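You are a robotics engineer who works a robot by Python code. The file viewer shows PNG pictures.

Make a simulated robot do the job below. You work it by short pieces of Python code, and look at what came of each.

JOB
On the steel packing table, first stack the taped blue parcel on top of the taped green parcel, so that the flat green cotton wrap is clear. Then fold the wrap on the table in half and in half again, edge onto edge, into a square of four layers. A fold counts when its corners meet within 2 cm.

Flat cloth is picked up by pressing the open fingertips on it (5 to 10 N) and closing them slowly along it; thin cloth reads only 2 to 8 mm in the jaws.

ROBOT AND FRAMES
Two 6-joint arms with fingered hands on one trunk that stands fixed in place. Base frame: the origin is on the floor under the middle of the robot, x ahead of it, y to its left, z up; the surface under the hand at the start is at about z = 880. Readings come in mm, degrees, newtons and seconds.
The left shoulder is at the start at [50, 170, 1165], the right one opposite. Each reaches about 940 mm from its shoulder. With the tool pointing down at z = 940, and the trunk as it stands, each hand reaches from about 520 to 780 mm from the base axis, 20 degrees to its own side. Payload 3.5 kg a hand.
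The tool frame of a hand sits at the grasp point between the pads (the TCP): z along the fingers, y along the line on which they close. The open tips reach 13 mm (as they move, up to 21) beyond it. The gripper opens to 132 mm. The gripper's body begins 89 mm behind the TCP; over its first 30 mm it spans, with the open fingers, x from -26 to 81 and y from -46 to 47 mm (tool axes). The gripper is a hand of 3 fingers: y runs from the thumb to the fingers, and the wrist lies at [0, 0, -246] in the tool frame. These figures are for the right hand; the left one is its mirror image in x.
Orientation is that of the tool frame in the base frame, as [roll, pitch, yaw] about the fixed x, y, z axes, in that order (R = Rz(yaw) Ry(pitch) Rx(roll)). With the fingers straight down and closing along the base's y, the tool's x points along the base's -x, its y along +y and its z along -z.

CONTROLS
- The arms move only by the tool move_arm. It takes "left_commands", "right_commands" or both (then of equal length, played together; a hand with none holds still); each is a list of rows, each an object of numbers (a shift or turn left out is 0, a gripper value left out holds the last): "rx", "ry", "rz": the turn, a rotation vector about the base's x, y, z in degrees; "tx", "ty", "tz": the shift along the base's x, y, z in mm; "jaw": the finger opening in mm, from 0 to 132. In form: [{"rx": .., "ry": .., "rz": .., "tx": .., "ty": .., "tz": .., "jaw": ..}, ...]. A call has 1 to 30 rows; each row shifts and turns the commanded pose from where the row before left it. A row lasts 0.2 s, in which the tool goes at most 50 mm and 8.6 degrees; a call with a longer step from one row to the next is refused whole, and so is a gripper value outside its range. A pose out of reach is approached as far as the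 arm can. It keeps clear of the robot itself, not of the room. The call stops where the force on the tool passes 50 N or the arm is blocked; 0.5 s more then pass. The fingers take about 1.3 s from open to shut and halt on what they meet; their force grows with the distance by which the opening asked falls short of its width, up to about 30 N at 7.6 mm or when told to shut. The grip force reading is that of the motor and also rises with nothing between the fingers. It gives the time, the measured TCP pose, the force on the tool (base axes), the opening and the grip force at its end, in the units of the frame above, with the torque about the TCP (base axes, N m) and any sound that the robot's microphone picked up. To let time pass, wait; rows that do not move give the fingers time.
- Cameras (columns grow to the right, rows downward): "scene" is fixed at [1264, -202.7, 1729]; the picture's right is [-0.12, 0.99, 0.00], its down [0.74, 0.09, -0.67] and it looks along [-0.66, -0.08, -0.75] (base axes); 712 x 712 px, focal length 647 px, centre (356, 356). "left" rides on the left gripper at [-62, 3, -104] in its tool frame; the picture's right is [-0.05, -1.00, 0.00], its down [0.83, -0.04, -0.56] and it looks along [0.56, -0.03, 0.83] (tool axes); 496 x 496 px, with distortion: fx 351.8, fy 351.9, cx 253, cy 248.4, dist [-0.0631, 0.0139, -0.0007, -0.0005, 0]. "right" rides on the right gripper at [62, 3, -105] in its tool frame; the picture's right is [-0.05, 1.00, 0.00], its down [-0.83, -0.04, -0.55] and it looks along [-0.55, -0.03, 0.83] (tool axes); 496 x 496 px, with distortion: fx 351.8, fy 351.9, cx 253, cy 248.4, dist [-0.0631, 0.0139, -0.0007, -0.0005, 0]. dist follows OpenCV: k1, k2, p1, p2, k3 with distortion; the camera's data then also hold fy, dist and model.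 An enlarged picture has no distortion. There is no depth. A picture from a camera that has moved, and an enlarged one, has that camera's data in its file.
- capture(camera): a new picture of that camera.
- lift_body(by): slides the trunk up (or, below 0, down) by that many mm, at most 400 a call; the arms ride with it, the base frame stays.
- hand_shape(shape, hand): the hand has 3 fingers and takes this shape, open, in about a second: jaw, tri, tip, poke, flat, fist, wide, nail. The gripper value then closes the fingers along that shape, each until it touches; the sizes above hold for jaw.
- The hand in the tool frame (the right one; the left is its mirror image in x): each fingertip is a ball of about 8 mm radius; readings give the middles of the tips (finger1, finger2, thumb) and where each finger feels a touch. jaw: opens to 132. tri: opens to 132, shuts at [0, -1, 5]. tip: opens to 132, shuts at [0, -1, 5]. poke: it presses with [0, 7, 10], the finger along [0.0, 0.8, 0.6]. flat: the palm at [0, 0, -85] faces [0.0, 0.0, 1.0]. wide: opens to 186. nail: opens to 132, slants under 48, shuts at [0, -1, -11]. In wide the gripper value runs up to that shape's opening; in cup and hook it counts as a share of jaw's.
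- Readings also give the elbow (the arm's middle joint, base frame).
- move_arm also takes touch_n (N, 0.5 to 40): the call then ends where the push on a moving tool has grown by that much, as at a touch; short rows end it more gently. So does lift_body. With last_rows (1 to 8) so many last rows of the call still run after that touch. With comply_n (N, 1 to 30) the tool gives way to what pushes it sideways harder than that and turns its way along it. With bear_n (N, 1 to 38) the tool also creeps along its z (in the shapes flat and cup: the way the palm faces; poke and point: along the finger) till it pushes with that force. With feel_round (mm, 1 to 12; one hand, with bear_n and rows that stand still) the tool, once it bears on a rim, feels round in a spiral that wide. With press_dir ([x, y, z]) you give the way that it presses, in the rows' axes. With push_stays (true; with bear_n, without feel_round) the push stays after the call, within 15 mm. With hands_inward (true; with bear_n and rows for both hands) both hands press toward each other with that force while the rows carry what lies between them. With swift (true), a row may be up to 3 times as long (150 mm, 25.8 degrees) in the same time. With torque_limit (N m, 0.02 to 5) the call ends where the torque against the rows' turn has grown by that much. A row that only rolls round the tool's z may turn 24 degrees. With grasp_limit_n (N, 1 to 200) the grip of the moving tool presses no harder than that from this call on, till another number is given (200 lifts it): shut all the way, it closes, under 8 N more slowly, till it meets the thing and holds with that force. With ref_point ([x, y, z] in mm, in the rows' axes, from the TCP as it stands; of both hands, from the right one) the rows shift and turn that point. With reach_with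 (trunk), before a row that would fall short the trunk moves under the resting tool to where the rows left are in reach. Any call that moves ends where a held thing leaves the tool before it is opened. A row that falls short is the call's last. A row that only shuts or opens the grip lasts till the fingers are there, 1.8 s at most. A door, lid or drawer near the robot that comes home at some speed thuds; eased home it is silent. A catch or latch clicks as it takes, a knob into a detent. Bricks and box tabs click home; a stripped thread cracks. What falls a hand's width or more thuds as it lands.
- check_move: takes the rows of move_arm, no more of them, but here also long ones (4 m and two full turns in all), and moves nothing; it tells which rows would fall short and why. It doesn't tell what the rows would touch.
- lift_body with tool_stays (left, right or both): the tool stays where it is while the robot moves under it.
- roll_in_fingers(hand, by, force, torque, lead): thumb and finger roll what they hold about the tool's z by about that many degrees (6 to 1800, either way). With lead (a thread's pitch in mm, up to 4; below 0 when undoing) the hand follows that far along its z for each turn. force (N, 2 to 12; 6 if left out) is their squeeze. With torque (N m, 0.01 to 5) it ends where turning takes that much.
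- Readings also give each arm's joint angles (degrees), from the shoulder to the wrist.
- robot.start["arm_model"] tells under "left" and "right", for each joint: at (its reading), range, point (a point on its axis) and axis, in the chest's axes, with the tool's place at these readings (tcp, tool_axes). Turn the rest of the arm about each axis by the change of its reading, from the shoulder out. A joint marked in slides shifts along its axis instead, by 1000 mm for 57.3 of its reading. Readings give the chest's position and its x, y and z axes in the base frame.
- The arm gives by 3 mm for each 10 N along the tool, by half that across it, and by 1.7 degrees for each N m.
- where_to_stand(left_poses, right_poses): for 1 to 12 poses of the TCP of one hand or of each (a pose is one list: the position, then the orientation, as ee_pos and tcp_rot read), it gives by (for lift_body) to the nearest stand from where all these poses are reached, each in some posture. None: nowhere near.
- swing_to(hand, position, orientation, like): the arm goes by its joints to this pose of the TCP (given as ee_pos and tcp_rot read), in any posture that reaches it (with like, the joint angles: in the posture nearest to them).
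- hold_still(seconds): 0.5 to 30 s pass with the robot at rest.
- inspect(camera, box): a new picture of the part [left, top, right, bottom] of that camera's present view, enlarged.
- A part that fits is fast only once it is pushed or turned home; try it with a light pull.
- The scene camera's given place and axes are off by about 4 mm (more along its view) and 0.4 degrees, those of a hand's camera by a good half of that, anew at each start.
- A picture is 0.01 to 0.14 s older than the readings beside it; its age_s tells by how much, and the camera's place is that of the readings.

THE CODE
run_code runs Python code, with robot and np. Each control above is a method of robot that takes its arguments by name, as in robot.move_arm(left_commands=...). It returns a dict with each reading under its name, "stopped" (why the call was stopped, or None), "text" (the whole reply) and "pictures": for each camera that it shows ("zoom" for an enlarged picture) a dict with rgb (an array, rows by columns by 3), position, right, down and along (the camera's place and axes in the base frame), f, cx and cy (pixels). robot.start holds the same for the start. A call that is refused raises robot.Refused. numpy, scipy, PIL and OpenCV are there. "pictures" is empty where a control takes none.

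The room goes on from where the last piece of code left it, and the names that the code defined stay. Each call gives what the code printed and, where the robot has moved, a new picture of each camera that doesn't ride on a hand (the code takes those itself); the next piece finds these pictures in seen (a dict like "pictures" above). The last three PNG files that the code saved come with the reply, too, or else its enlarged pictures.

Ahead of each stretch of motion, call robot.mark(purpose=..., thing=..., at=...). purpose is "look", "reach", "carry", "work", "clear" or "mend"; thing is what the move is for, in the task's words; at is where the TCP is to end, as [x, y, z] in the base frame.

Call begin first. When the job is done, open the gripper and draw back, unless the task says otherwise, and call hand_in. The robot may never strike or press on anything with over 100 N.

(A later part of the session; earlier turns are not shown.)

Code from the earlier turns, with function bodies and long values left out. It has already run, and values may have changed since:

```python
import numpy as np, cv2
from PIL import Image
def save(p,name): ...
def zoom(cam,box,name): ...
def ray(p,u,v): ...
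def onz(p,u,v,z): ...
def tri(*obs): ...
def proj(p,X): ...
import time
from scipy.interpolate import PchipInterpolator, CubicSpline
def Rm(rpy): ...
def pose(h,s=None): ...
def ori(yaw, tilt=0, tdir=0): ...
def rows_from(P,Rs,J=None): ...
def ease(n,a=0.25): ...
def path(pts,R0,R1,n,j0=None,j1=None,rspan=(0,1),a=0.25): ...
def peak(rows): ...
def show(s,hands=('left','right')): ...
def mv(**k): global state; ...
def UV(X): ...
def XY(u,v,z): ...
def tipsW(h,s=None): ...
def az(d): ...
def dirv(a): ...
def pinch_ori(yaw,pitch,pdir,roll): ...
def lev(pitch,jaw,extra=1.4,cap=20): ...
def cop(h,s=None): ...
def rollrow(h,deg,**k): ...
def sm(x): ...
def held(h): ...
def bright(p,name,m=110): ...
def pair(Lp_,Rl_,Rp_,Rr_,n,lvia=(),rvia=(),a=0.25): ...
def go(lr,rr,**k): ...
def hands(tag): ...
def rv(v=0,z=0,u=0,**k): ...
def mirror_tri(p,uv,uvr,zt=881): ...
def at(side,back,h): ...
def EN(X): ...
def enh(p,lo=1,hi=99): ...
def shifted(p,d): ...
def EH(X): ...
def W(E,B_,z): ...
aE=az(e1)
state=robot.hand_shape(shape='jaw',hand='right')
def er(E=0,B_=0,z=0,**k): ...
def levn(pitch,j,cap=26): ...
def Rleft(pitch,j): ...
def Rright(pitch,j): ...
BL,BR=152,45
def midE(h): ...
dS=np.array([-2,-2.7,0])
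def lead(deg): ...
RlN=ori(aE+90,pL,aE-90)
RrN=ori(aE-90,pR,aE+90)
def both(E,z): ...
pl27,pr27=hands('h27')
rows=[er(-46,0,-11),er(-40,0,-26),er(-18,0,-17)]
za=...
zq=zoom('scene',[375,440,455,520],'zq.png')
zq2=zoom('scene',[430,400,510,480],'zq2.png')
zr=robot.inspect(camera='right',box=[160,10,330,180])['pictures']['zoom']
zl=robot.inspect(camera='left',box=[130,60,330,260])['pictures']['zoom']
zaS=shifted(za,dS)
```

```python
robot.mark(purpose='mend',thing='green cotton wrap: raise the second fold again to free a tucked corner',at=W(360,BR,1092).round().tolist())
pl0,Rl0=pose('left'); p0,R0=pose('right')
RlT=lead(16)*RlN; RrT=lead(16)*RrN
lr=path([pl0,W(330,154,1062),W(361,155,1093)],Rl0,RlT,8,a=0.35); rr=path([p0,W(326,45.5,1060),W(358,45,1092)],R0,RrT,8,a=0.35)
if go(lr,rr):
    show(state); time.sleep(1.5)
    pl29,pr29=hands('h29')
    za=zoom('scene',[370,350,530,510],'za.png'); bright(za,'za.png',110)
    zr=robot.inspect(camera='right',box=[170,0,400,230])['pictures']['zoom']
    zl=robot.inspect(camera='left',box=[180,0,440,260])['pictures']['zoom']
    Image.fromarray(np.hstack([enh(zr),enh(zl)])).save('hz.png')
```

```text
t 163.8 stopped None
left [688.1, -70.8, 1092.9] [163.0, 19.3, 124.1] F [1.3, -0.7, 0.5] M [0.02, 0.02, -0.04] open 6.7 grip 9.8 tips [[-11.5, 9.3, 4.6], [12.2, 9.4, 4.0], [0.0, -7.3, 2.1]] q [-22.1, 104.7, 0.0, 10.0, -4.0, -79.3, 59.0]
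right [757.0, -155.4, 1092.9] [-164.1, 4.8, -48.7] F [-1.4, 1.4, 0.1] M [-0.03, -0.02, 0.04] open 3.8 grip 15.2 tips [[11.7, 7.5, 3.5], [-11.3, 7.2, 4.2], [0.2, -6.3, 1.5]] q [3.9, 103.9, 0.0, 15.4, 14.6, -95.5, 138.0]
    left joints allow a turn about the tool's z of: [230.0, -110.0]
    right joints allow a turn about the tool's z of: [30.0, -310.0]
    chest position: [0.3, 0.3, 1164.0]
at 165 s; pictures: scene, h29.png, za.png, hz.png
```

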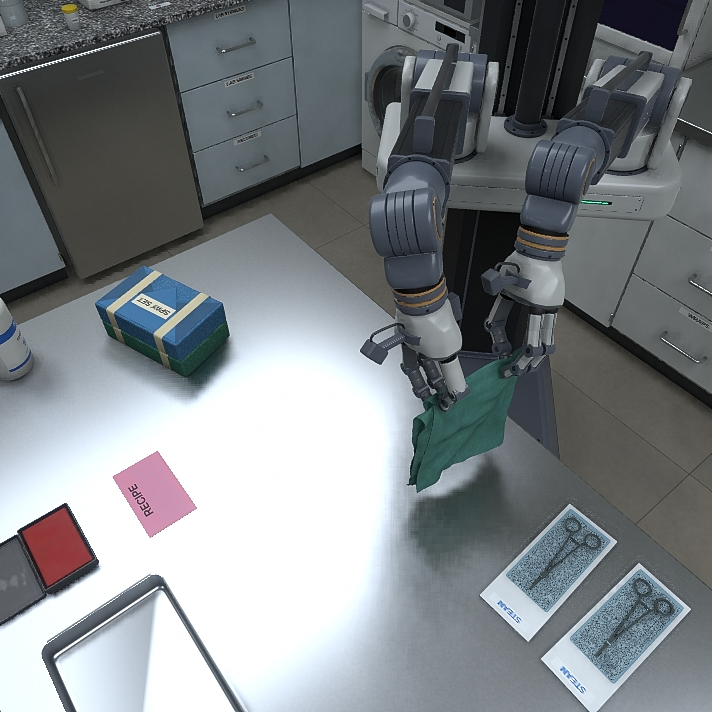

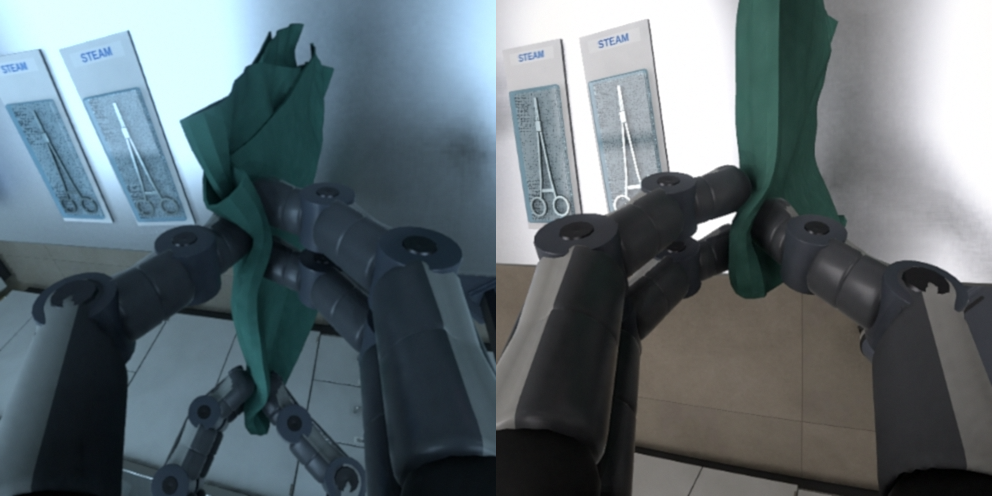

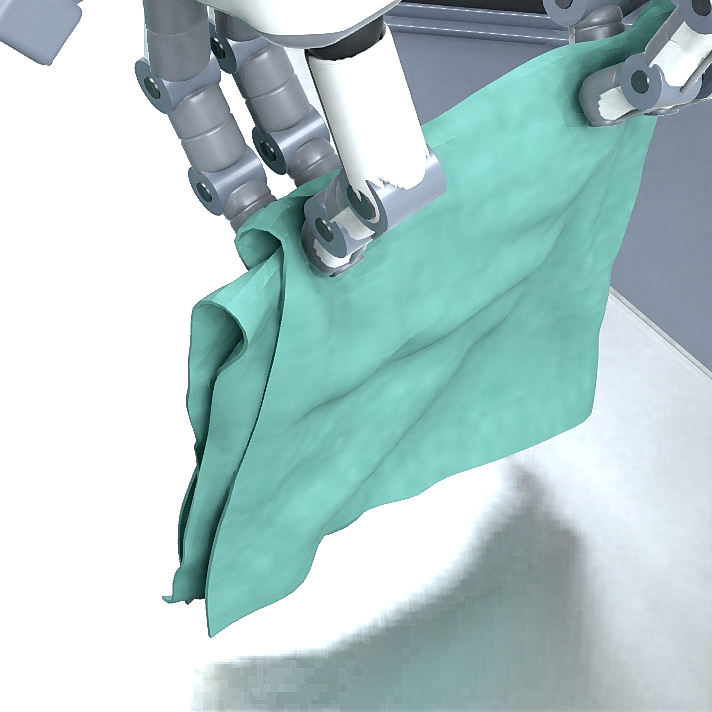

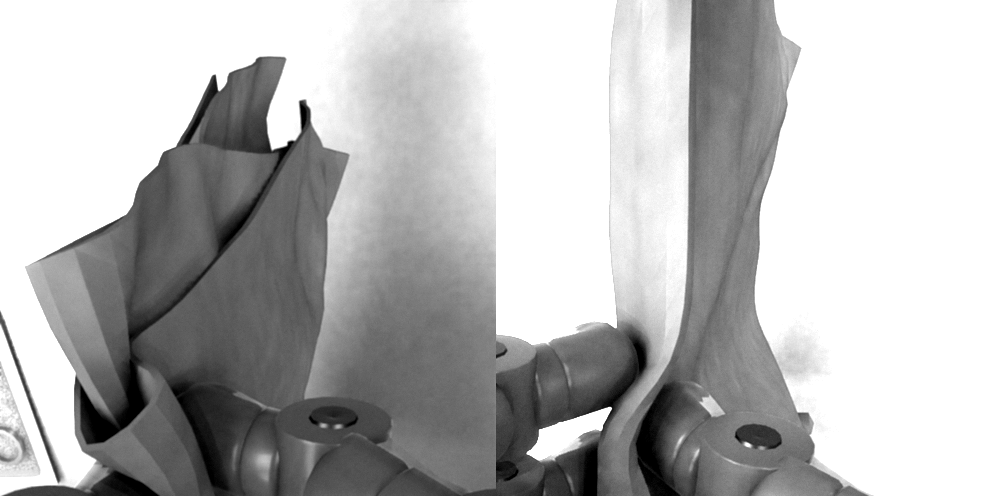

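```python
zq=zoom('scene',[392,445,452,505],'zq.png'); bright(zq,'zq.png',100)
zr2=robot.inspect(camera='right',box=[255,10,355,110])['pictures']['zoom']
zl2=robot.inspect(camera='left',box=[285,0,385,100])['pictures']['zoom']
zl3=robot.inspect(camera='left',box=[285,160,385,260])['pictures']['zoom']
Image.fromarray(np.hstack([enh(zr2),enh(zl2),enh(zl3)])).save('hz.png')
X,e=tri((zr,349,155),(zl,305,47)); print('sticking corner',EH(X),e,proj(shifted(zq,dS),X))
zaS=shifted(za,dS)
for k,a,b in [('N',(210,636),(214,75)),('R',(163,598),(283,58)),('L?',(190,604),(303,100)),('L?',(180,562),(303,100))]:
    X,e=tri((zaS,*a),(zr,*b)); print(k,EH(X),e)
print(EH(pl29['position']),EH(pr29['position']))
```

```text
sticking corner [347.8  28.3 923.7] [1.1, 1.1] [289.1 325.3]
N [386.2   1.1 948.5] [1.8, 1.8]
R [366.8  -2.4 946.4] [1.8, 1.8]
L? [363.7  11.4 925.5] [1.2, 1.2]
L? [360.6   7.9 949.5] [1.2, 1.2]
[ 331.   132.7 1208.6] [ 329.5  -25.8 1186.9]
at 165 s; pictures: zq.png, hz.png
```

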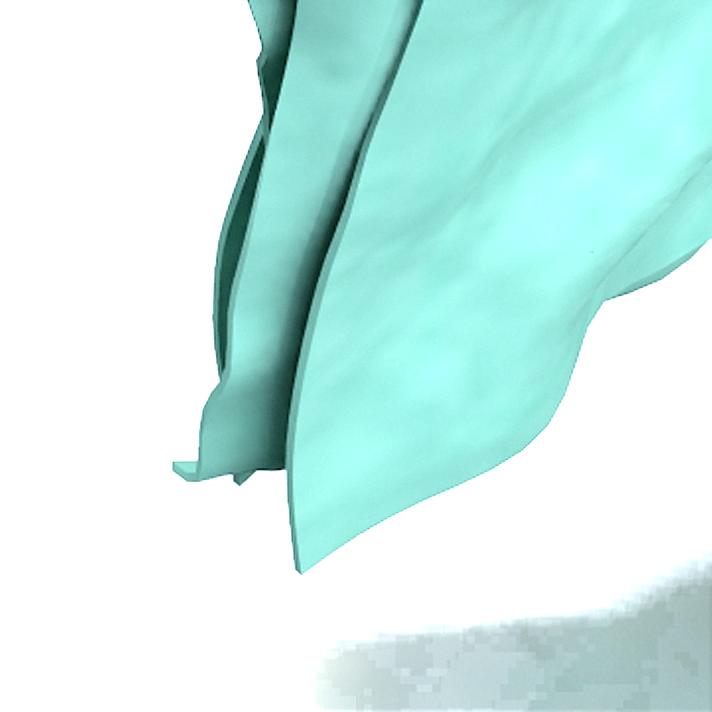

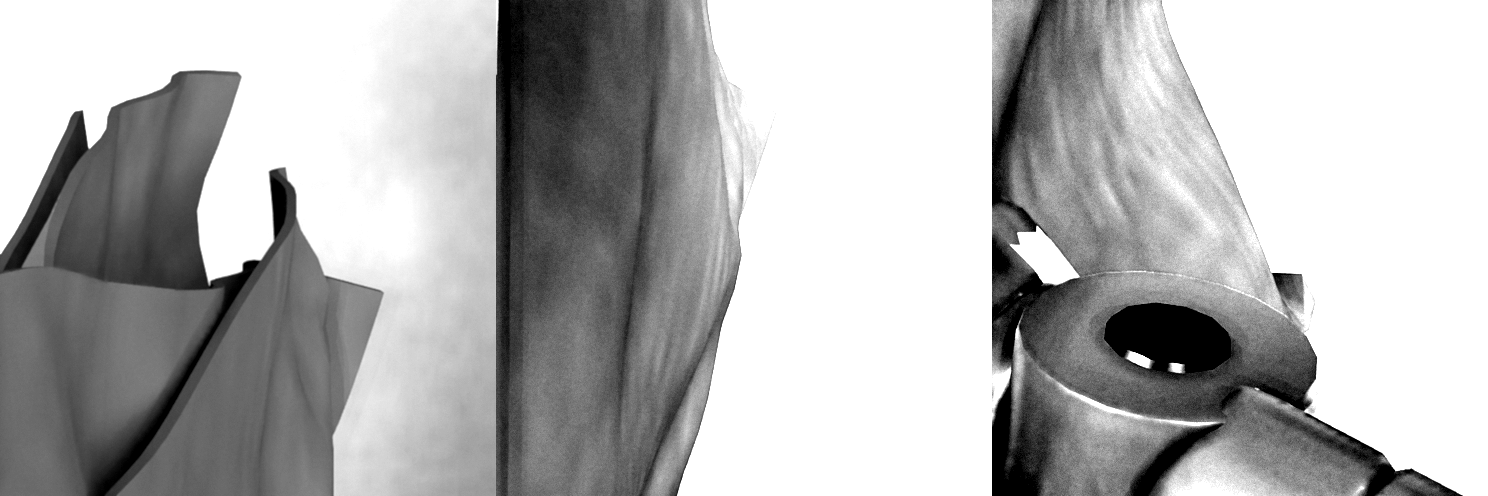

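```python
for z_ in (920,930,940): print('cF',EH(onz(pl29,347,215,z_)),'cR',EH(onz(zaS,592,415,z_)))
for uv,z_ in [((317,170),990),((320,175),960),((335,200),940)]: print('outline',EH(onz(pl29,*uv,z_)))
zr3=robot.inspect(camera='right',box=[220,230,360,400])['pictures']['zoom']
zl4=robot.inspect(camera='left',box=[220,120,380,310])['pictures']['zoom']
def g(p,m): return (np.clip(p['rgb'].astype(float)/m,0,1)**0.8*255).astype(np.uint8)
a,b=g(zr3,130),g(zl4,130); h=min(a.shape[0],b.shape[0]); Image.fromarray(np.hstack([a[:h],b[:h]])).save('hz.png')
zq=zoom('scene',[465,360,545,460],'zq.png'); bright(zq,'zq.png',100)
```

```text
cF [329.  168.9 920. ] cR [376.6 168.7 920. ]
cF [329.1 167.7 930. ] cR [380.8 162.7 930. ]
cF [329.2 166.4 940. ] cR [385.  156.7 940. ]
outline [349.9 134.6 990. ]
outline [350.2 138.1 960. ]
outline [339.  156.1 940. ]
at 165 s; pictures: hz.png, zq.png
```

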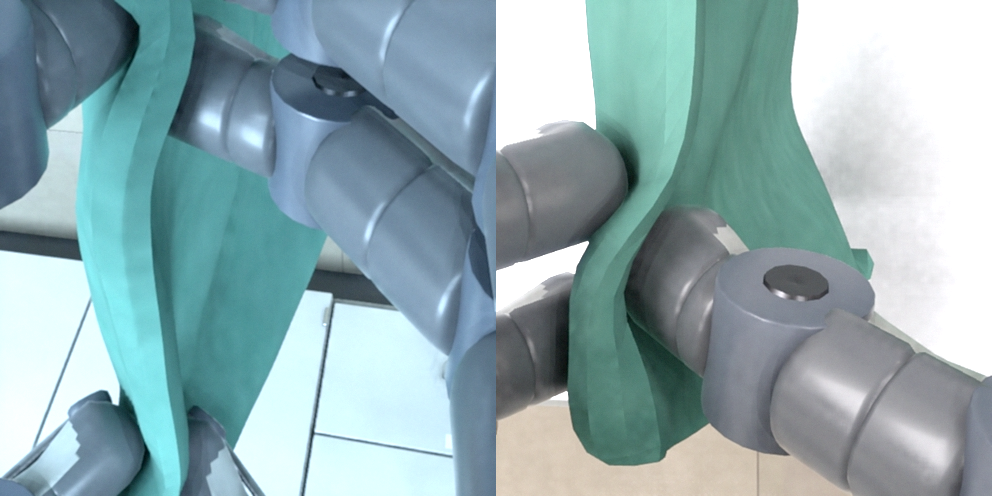

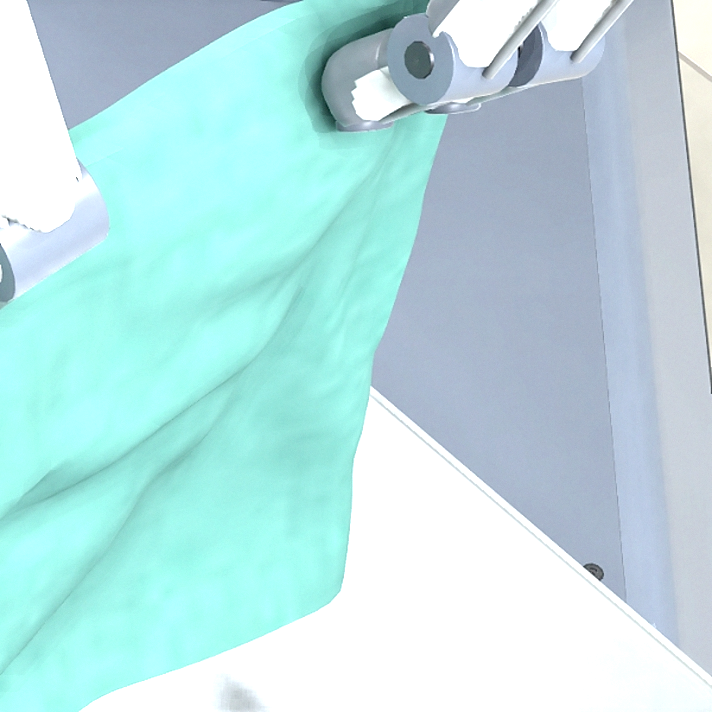

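```python
robot.mark(purpose='work',thing='green cotton wrap: second fold, lay the two halves down on each other',at=W(135,BR,908).round().tolist())
axl=np.degrees(lead(1).as_rotvec())
def erl(E,z,ld=0,B_=0): 
    r=axl*ld; return er(E,B_,z,rx=float(r[0]),ry=float(r[1]),rz=float(r[2]))
rows=[erl(6,-4,4),erl(14,-10,4),erl(22,-15,2),erl(-62,-21),erl(-52,-13),erl(-36,-11),erl(-18,-9)]
c=robot.check_move(left_commands=rows,right_commands=rows); print(c['text'])
if 'every row is in reach' in c['text']:
    mv(left_commands=rows,right_commands=rows,swift=True)
    show(state); print(EH(pose('left')[0]),EH(pose('right')[0]))
    pl30,pr30=hands('h30')
    za=zoom('scene',[310,320,510,520],'za.png'); bright(za,'za.png',120)
    zq=zoom('scene',[365,410,495,510],'zq.png'); bright(zq,'zq.png',110)
```

```text
every row is in reach
left fingertips at the last pose, as now bent (base frame): [[606.0, -155.0, 1014.0], [593.0, -136.0, 1006.0], [588.0, -154.0, 1005.0]]
right fingertips at the last pose, as now bent (base frame): [[664.0, -249.0, 1002.0], [648.0, -231.0, 1004.0], [665.0, -233.0, 1011.0]]
t 166.8 stopped None
left [591.1, -149.7, 1008.7] [152.3, 17.9, 120.8] F [2.3, -2.6, -0.5] M [-0.01, -0.02, 0.0] open 4.1 grip 15.1 tips [[-11.5, 9.3, 4.6], [11.7, 7.6, 4.1], [0.0, -7.3, 2.1]] q [-38.2, 95.8, 0.0, 5.8, -20.9, -70.5, 76.1]
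right [659.6, -236.0, 1011.0] [-153.9, 4.3, -47.9] F [-1.5, 2.1, -0.1] M [-0.01, 0.0, 0.01] open 3.8 grip 15.1 tips [[11.7, 7.5, 3.5], [-11.3, 7.2, 4.2], [0.2, -6.3, 1.5]] q [15.6, 96.9, 0.0, 8.2, 24.1, -86.1, 123.8]
    left joints allow a turn about the tool's z of: [240.0, -90.0]
    right joints allow a turn about the tool's z of: [40.0, -290.0]
    chest position: [-0.1, 0.0, 1164.1]
[ 235.3  156.6 1008.7] [ 232.8   46.4 1011. ]
at 167 s; pictures: scene, h30.png, za.png, zq.png
```

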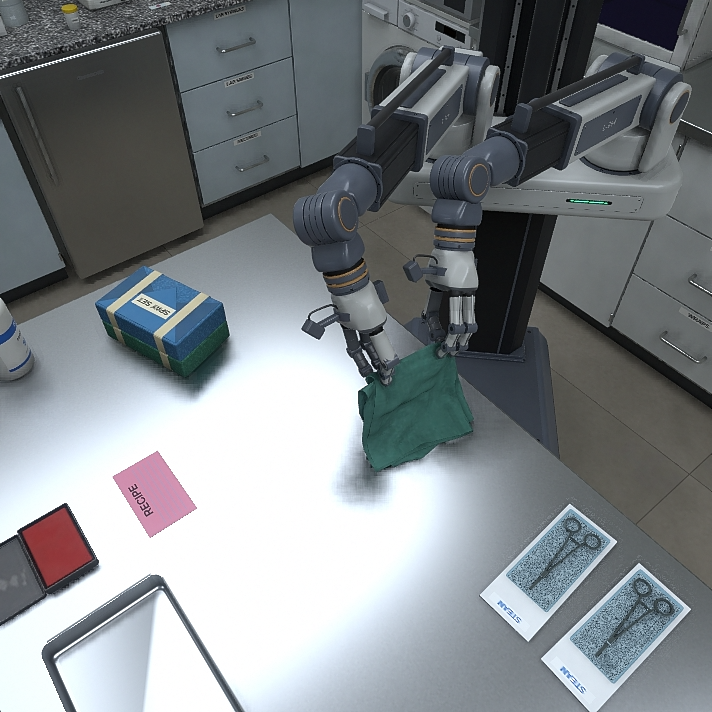

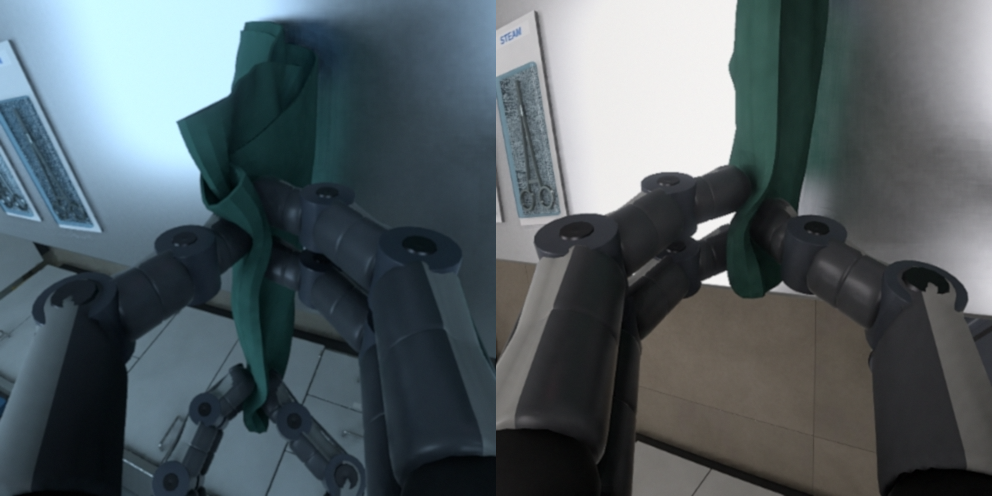

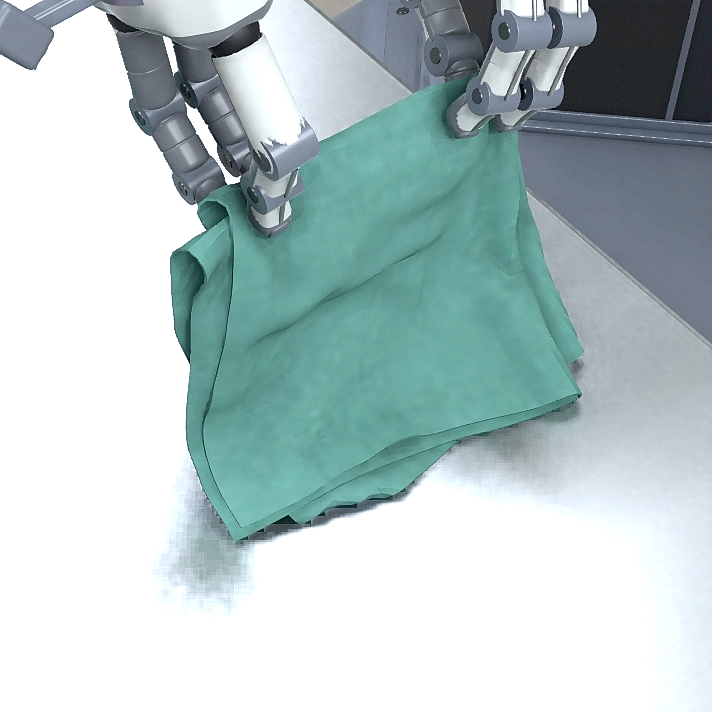

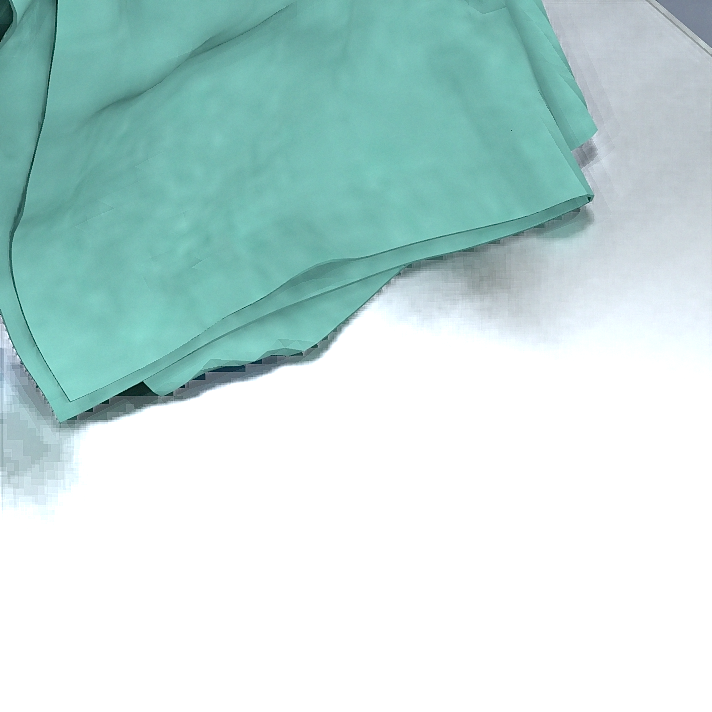

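```python
zaS=shifted(za,dS)
for k,uv,z_ in [('R',(236,540),886),('N',(241,527),889),('F',(298,524),885),('low',(400,493),883),('low',(462,441),883),('cR',(581,395),889),('low crease end',(583,352),886)]: print(k,EH(onz(zaS,*uv,z_)))
def posepair(E,Br,zr,slope,ld,pl_=20,pr_=5):
    s=np.radians(slope)
    return (W(E+1.5,Br+107.5*np.cos(s),zr+107.5*np.sin(s)+1),lead(ld)*ori(aE+90,pl_,aE-90)),(W(E-1.5,Br,zr),lead(ld)*ori(aE-90,pr_,aE+90))
def clear(Lp,Rp_):
    wl=Lp[0]+Lp[1].apply([0,0,-246]); wr=Rp_[0]+Rp_[1].apply([0,0,-246]); a=np.array([50,-170,1165.]); d=(wr-a)/np.linalg.norm(wr-a)
    return round(float(np.linalg.norm(np.cross(wl-a,d))))
def through(keys,ns):
    # keys: parameter tuples; ns: rows between them (smooth interpolation of the parameters)
    K=np.array(keys,float); tk=np.r_[0,np.cumsum(ns)]; f=PchipInterpolator(tk,K)
    P=[posepair(*f(t)) for t in range(1,tk[-1]+1)]
    l0,r0=pose('left'),pose('right')
    print('clearance',min(clear(*p) for p in P))
    return rows_from([l0[0]]+[p[0][0] for p in P],[l0[1]]+[p[0][1] for p in P]),rows_from([r0[0]]+[p[1][0] for p in P],[r0[1]]+[p[1][1] for p in P])
k0=(234,46.4,1010,-1,26,19,4.5); k1=(310,38,1058,8,26,17,6); k2=(372,24,1072,22,26,12,8)
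lr,rr=through([k0,k1,k2],[4,5]); print(peak(lr),peak(rr))
robot.mark(purpose='mend',thing='green cotton wrap: raise and slope the second fold to free the tucked corner',at=posepair(*k2)[1][0].round().tolist())
if go(lr,rr):
    show(state); time.sleep(1.5)
    pl31,pr31=hands('h31')
    za=zoom('scene',[370,330,550,510],'za.png'); bright(za,'za.png',110)
    zr=robot.inspect(camera='right',box=[190,0,440,250])['pictures']['zoom']
    zl=robot.inspect(camera='left',box=[200,40,480,320])['pictures']['zoom']
    Image.fromarray(np.hstack([g(zr,130),g(zl,130)])).save('hz.png')
```

```text
R [296.6  -5.4 886. ]
N [294.   -1.1 889. ]
F [304.1  21.5 885. ]
low [314.5  68.2 883. ]
low [307.9 107.2 883. ]
cR [320.4 163.5 889. ]
low crease end [301.2 181.2 886. ]
clearance 130
(np.float64(29.7), np.float64(1.3)) (np.float64(25.8), np.float64(0.4))
t 169.3 stopped None
left [718.0, -87.1, 1112.1] [153.7, 10.7, 124.3] F [0.6, -0.6, -1.1] M [0.0, -0.01, -0.02] open 3.1 grip 6.9 tips [[-11.9, 8.9, 4.7], [11.8, 8.0, 5.7], [-0.1, -7.6, 3.8]] q [-27.2, 105.0, 0.0, 12.8, -18.2, -83.1, 62.7]
right [779.6, -166.2, 1071.2] [-153.9, 7.3, -46.5] F [-0.5, 0.7, 1.3] M [0.02, 0.04, 0.01] open 3.8 grip 15.4 tips [[11.7, 7.5, 3.5], [-11.3, 7.2, 4.2], [0.2, -6.3, 1.5]] q [7.7, 100.6, 0.0, 15.3, 24.5, -88.8, 132.6]
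    left joints allow a turn about the tool's z of: [230.0, -110.0]
    right joints allow a turn about the tool's z of: [40.0, -300.0]
    chest position: [0.3, 0.2, 1164.1]
at 170 s; pictures: scene, h31.png, za.png, hz.png
```

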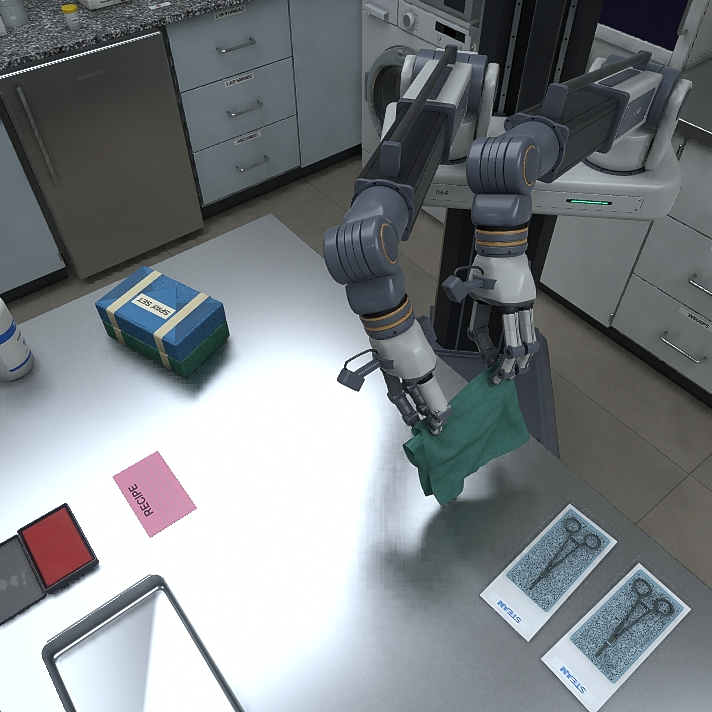

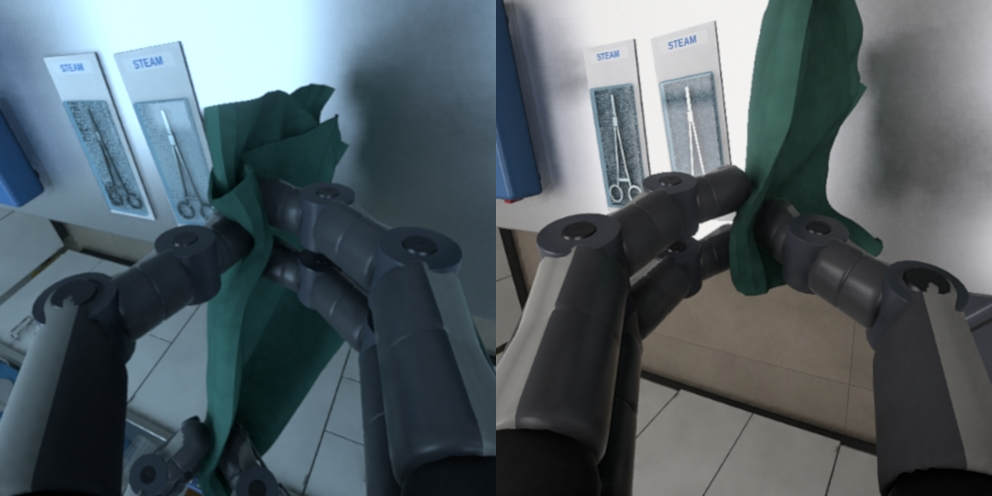

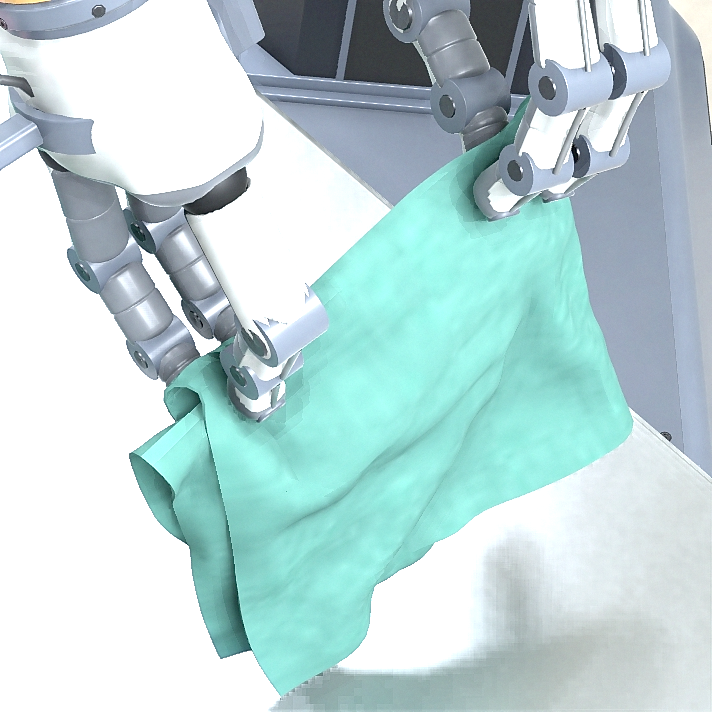

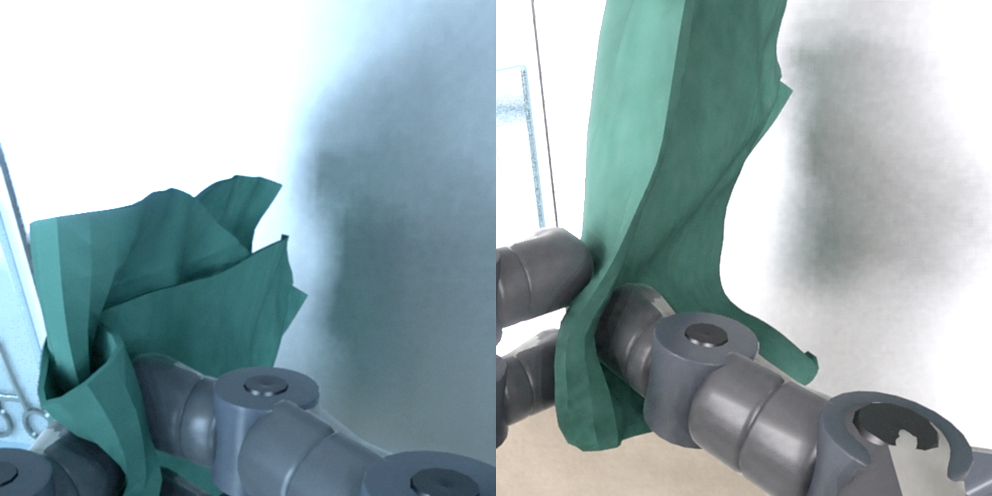

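```python
ps=robot.capture(camera='scene')['pictures']['scene']; save(ps,'s40.png')
a,b=hands('h40')
c=proj(ps,W(372,70,980)); print(c)
z=zoom('scene',[int(c[0]-110),int(c[1]-110),int(c[0]+110),int(c[1]+110)],'z40.png')
print(k2)
```

```text
[452.1 447.6]
(372, 24, 1072, 22, 26, 12, 8)
at 170 s; pictures: s40.png, h40.png, z40.png
```

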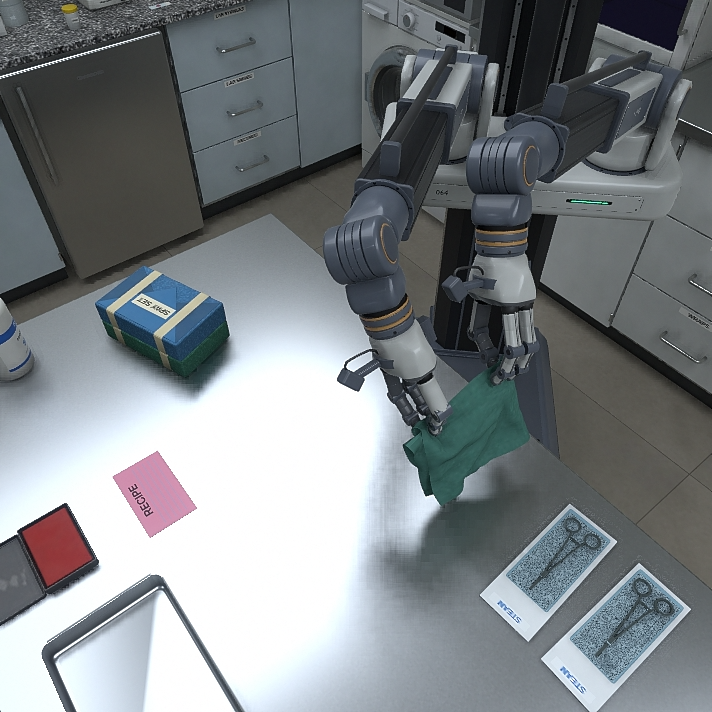

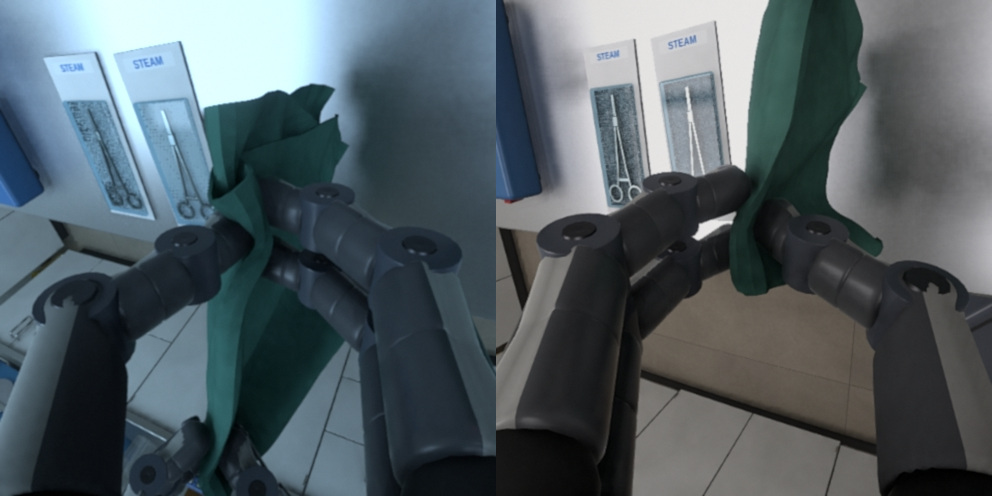

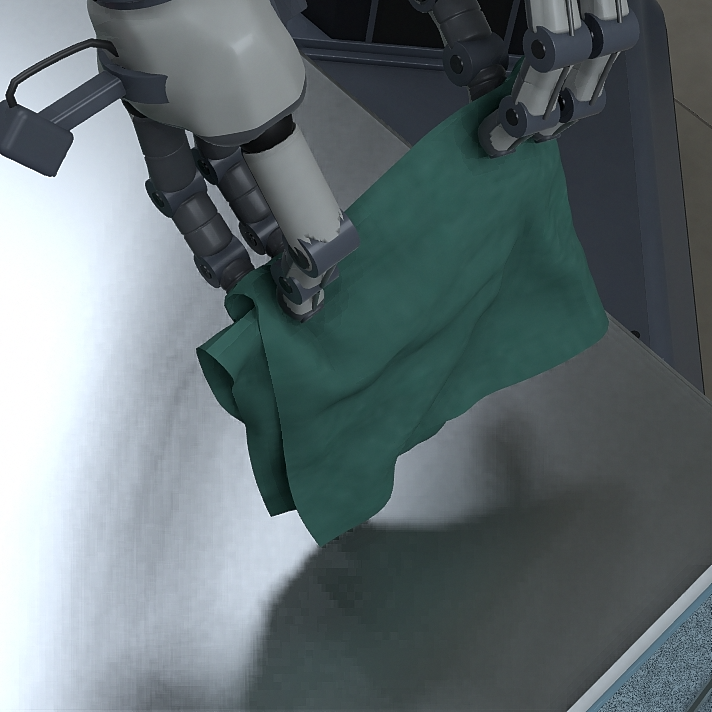

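```python
zr_=robot.inspect(camera='right',box=[180,60,380,260])['pictures']['zoom']; bright(zr_,'zr40.png',130)
zs_=robot.inspect(camera='scene',box=[395,410,495,510])['pictures']['zoom']; bright(zs_,'zs40.png',160)
zl_=robot.inspect(camera='left',box=[200,0,496,296])['pictures']['zoom']; bright(zl_,'zl40.png',130)
for nm,p in (('r',zr_),('s',zs_),('l',zl_)): print(nm,p['rgb'].shape,EH(np.array(p['position'])))
for E in (340,360,372,390,410):
    print(E,[ (B,proj(zr_,W(E,B,900)).round()) for B in (40,70,100)])
```

```text
r (496, 496, 3) [ 327.5  -53.4 1153.9]
s (712, 712, 3) [ 718.6 -314.7 1729. ]
l (496, 496, 3) [ 325.6   83.9 1218.1]
340 [(40, array([554., 137.])), (70, array([529., 238.])), (100, array([508., 324.]))]
360 [(40, array([479., 129.])), (70, array([461., 227.])), (100, array([445., 312.]))]
372 [(40, array([436., 124.])), (70, array([422., 221.])), (100, array([409., 305.]))]
390 [(40, array([375., 117.])), (70, array([365., 213.])), (100, array([357., 296.]))]
410 [(40, array([310., 110.])), (70, array([305., 204.])), (100, array([301., 285.]))]
at 170 s; pictures: zr40.png, zs40.png, zl40.png
```

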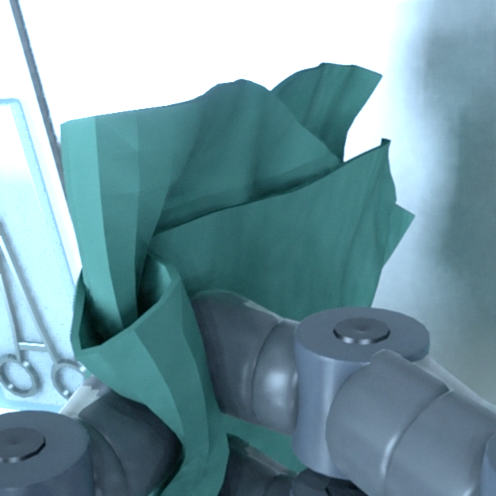

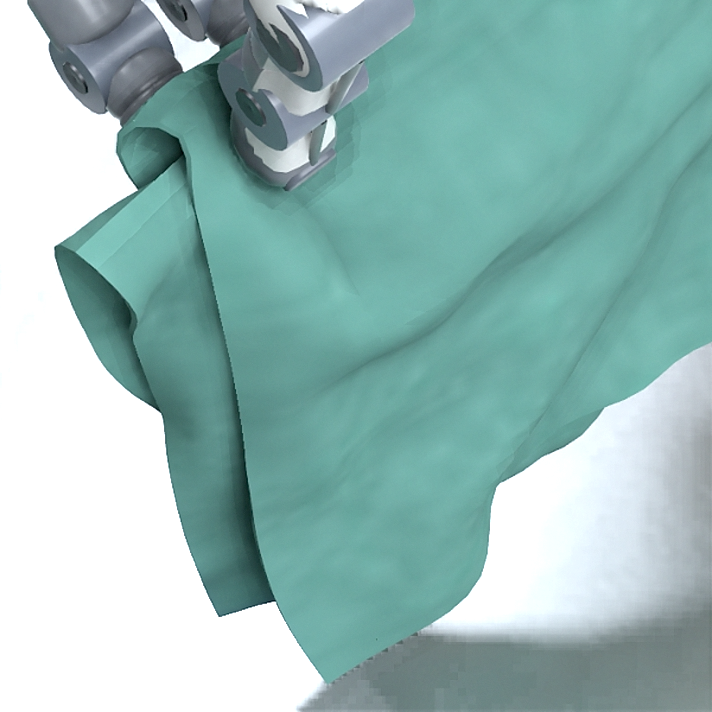

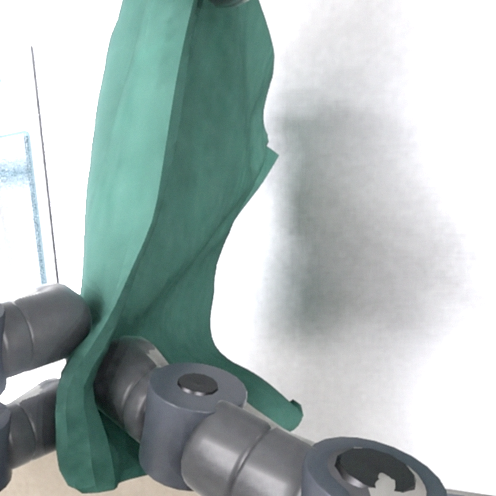

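```python
X,res=tri((shifted(zs_,dS),219,615),(zr_,381,75)); print('R',EH(X),res)
kA=(350,24,1044,22,26,12,8); kB=(295,24,1008,22,27,12,8)
lr,rr=through([k2,kA,kB],[2,3])
robot.mark(purpose='work',thing='green cotton wrap',at=[float(v) for v in posepair(*kB)[1][0]])
if go(lr,rr):
    show(state)
    a,b=hands('h41')
    ps=robot.capture(camera='scene')['pictures']['scene']
    c=proj(ps,W(320,80,930))
    zs_=robot.inspect(camera='scene',box=[int(c[0]-85),int(c[1]-85),int(c[0]+85),int(c[1]+85)])['pictures']['zoom']; bright(zs_,'zs41.png',170)
```

```text
R [384.3  20.  919.3] [1.9, 1.9]
clearance 126
t 171.3 stopped None
left [658.8, -135.6, 1049.9] [152.3, 10.6, 124.5] F [0.9, -0.8, -1.6] M [-0.03, 0.02, 0.0] open 3.1 grip 6.2 tips [[-11.9, 8.9, 4.7], [11.8, 8.0, 5.7], [-0.1, -7.6, 3.8]] q [-34.5, 99.7, 0.0, 10.5, -22.3, -80.3, 71.7]
right [721.4, -214.3, 1007.9] [-152.7, 7.2, -46.5] F [-0.8, 0.3, 0.4] M [-0.01, 0.0, 0.02] open 3.8 grip 15.1 tips [[11.7, 7.5, 3.5], [-11.3, 7.2, 4.2], [0.2, -6.3, 1.5]] q [13.2, 95.6, 0.0, 11.8, 26.5, -85.8, 125.4]
    left joints allow a turn about the tool's z of: [240.0, -100.0]
    right joints allow a turn about the tool's z of: [40.0, -290.0]
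    chest position: [0.2, 0.0, 1164.1]
at 172 s; pictures: scene, h41.png, zs41.png
```

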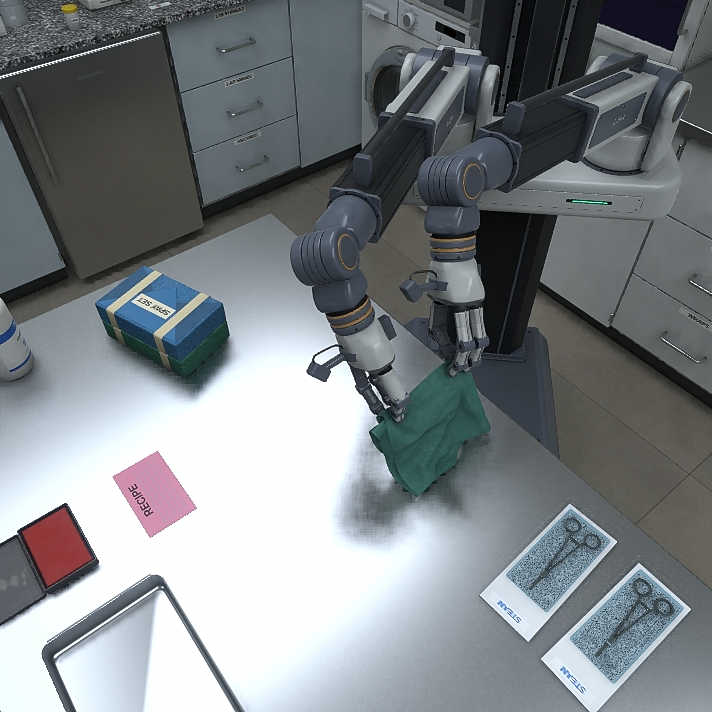

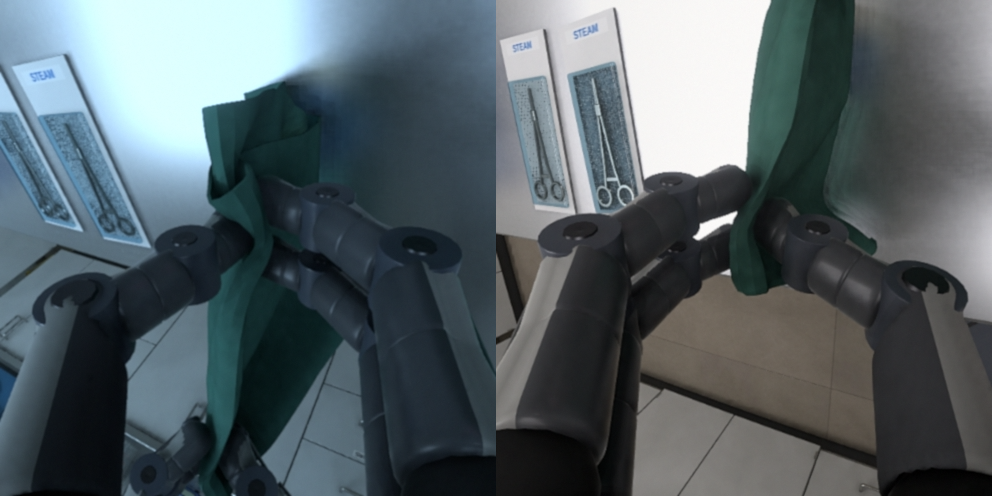

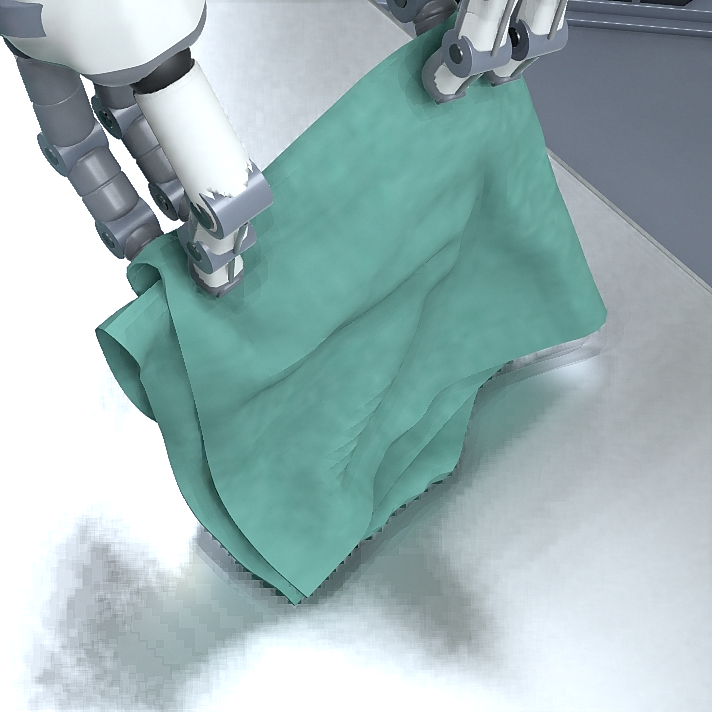

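```python
c=proj(ps,W(345,70,885))
z1=robot.inspect(camera='scene',box=[int(c[0]-50),int(c[1]-50),int(c[0]+50),int(c[1]+50)])['pictures']['zoom']; bright(z1,'zs41b.png',170)
zr_=robot.inspect(camera='right',box=[190,50,350,210])['pictures']['zoom']; bright(zr_,'zr41.png',110)
zl_=robot.inspect(camera='left',box=[230,60,430,260])['pictures']['zoom']; bright(zl_,'zl41.png',130)
print(EH(onz(shifted(zs_,dS),298,603,886)),EH(onz(shifted(zs_,dS),457,468,884)),EH(onz(shifted(zs_,dS),606,325,900)))
```

```text
[364.6  20.5 886. ] [351.2 102.7 884. ] [339.9 180.5 900. ]
at 172 s; pictures: zs41b.png, zr41.png, zl41.png
```

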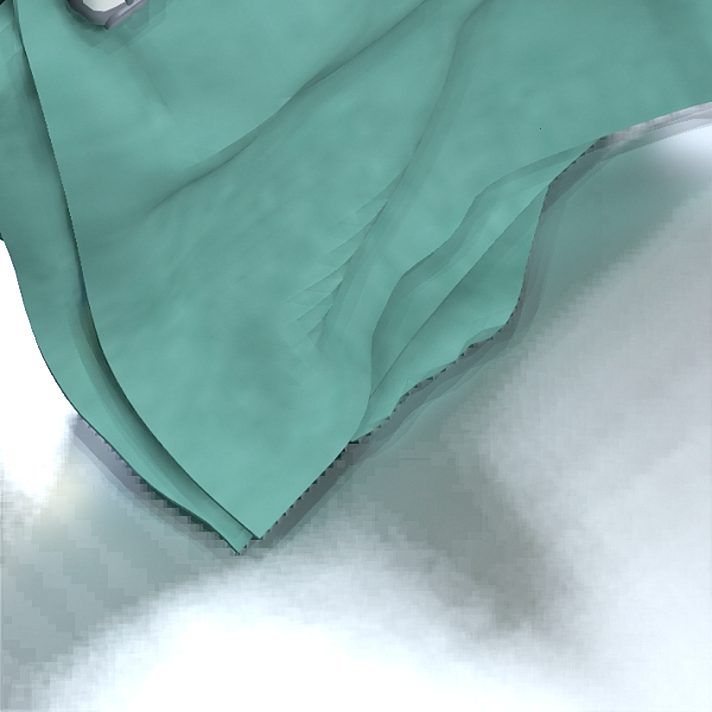

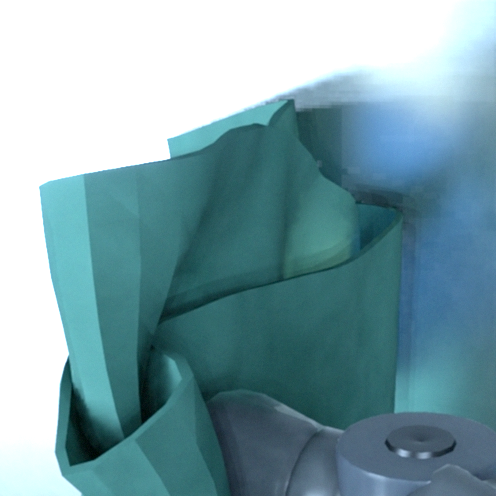

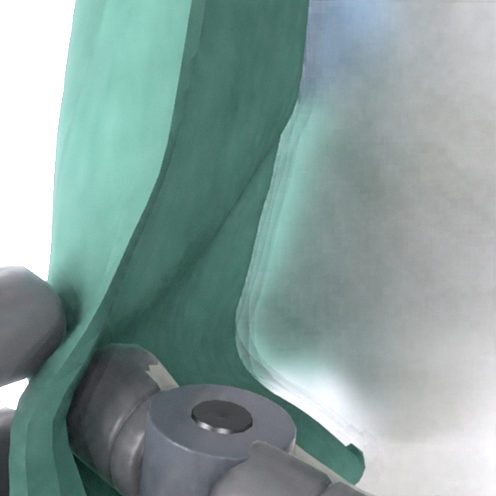

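```python
for nm,(u,v),z in [('Lbend',(400,210),886),('Lon',(357,204),883),('Fedge',(340,188),887),('Rcorner',(168,139),886),('Rbend',(292,100),888)]:
    print(nm,EH(onz(zr_,u,v,z)).round(1))
for z in (885,900,915,930): print('cF',z,EH(onz(zl_,362,465,z)).round(1),'bend',EH(onz(zl_,250,350,z)).round(1))
for nm,(u,v),z in [('R',(239,552),884),('N',(260,538),887),('a',(350,443),884),('b',(500,332),884),('c',(550,185),884),('d',(600,138),890)]:
    print(nm,EH(onz(shifted(z1,dS),u,v,z)).round(1))
```

```text
Lbend [310.2  30.1 886. ]
Lon [320.2  31.3 883. ]
Fedge [322.6  26.9 887. ]
Rcorner [361.8  21.7 886. ]
Rbend [332.8  10.9 888. ]
cF 885 [264.6 178.7 885. ] bend [305.3 147.8 885. ]
cF 900 [263.6 173.5 900. ] bend [302.  144.3 900. ]
cF 915 [262.5 168.3 915. ] bend [298.6 140.8 915. ]
cF 930 [261.4 163.  930. ] bend [295.3 137.3 930. ]
R [364.1  20.  884. ]
N [365.1  24.4 887. ]
a [356.2  54.8 884. ]
b [352.2  98.2 884. ]
c [328.9 131.  884. ]
d [328.1 144.8 890. ]
at 172 s; pictures: none, as the robot has not moved
```

```python
for z in (885,900,915,930): 
    X=onz(zl_,362,465,z); print(z,proj(a if False else robot.capture(camera='right')['pictures']['right'],X).round())
zr2=robot.inspect(camera='right',box=[200,230,466,496])['pictures']['zoom']; bright(zr2,'zr41b.png',90)
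zl2=robot.inspect(camera='left',box=[310,190,410,290])['pictures']['zoom']; bright(zl2,'zl41b.png',200)
```

```text
885 [359. 298.]
900 [357. 308.]
915 [354. 318.]
930 [351. 329.]
at 172 s; pictures: zr41b.png, zl41b.png
```

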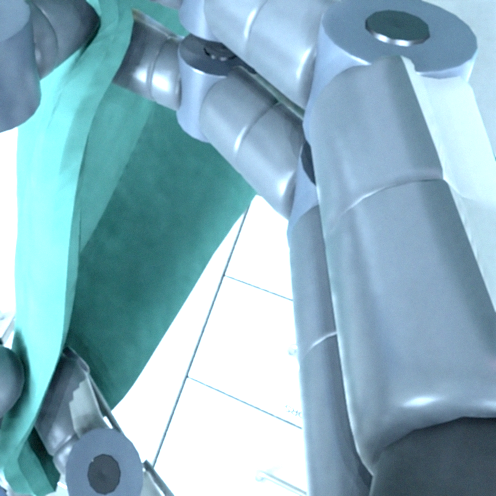

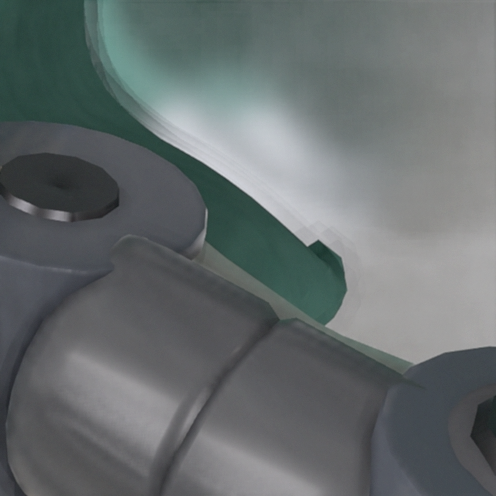

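```python
kC=(268,-2,998,22,27,12,8); kD=(218,-16,995,22,28,12,8)
lr,rr=through([kB,kC,kD],[2,3])
robot.mark(purpose='work',thing='green cotton wrap',at=[float(v) for v in posepair(*kD)[1][0]])
if go(lr,rr):
    show(state)
    a,b=hands('h42')
    ps=robot.capture(camera='scene')['pictures']['scene']
    c=proj(ps,W(250,50,930))
    zs_=robot.inspect(camera='scene',box=[int(c[0]-85),int(c[1]-85),int(c[0]+85),int(c[1]+85)])['pictures']['zoom']; bright(zs_,'zs42.png',170)
```

```text
clearance 106
t 174.2 stopped None
left [627.2, -216.0, 1039.8] [151.7, 10.8, 124.0] F [0.2, -1.6, -1.3] M [-0.02, 0.02, 0.0] open 2.6 grip 6.9 tips [[-12.6, 7.9, 5.1], [11.8, 8.0, 5.7], [0.1, -7.2, 3.4]] q [-42.4, 98.2, 0.0, 11.7, -25.1, -81.6, 79.2]
right [686.4, -295.0, 995.4] [-152.2, 7.0, -46.4] F [0.0, -0.5, 0.2] M [-0.01, 0.01, 0.01] open 3.8 grip 14.4 tips [[11.7, 7.5, 3.5], [-11.3, 7.2, 4.2], [0.2, -6.3, 1.5]] q [21.2, 94.5, 0.0, 11.1, 27.9, -88.2, 117.5]
    left joints allow a turn about the tool's z of: [250.0, -90.0]
    right joints allow a turn about the tool's z of: [50.0, -290.0]
    chest position: [0.1, -0.2, 1164.1]
at 174 s; pictures: scene, h42.png, zs42.png
```

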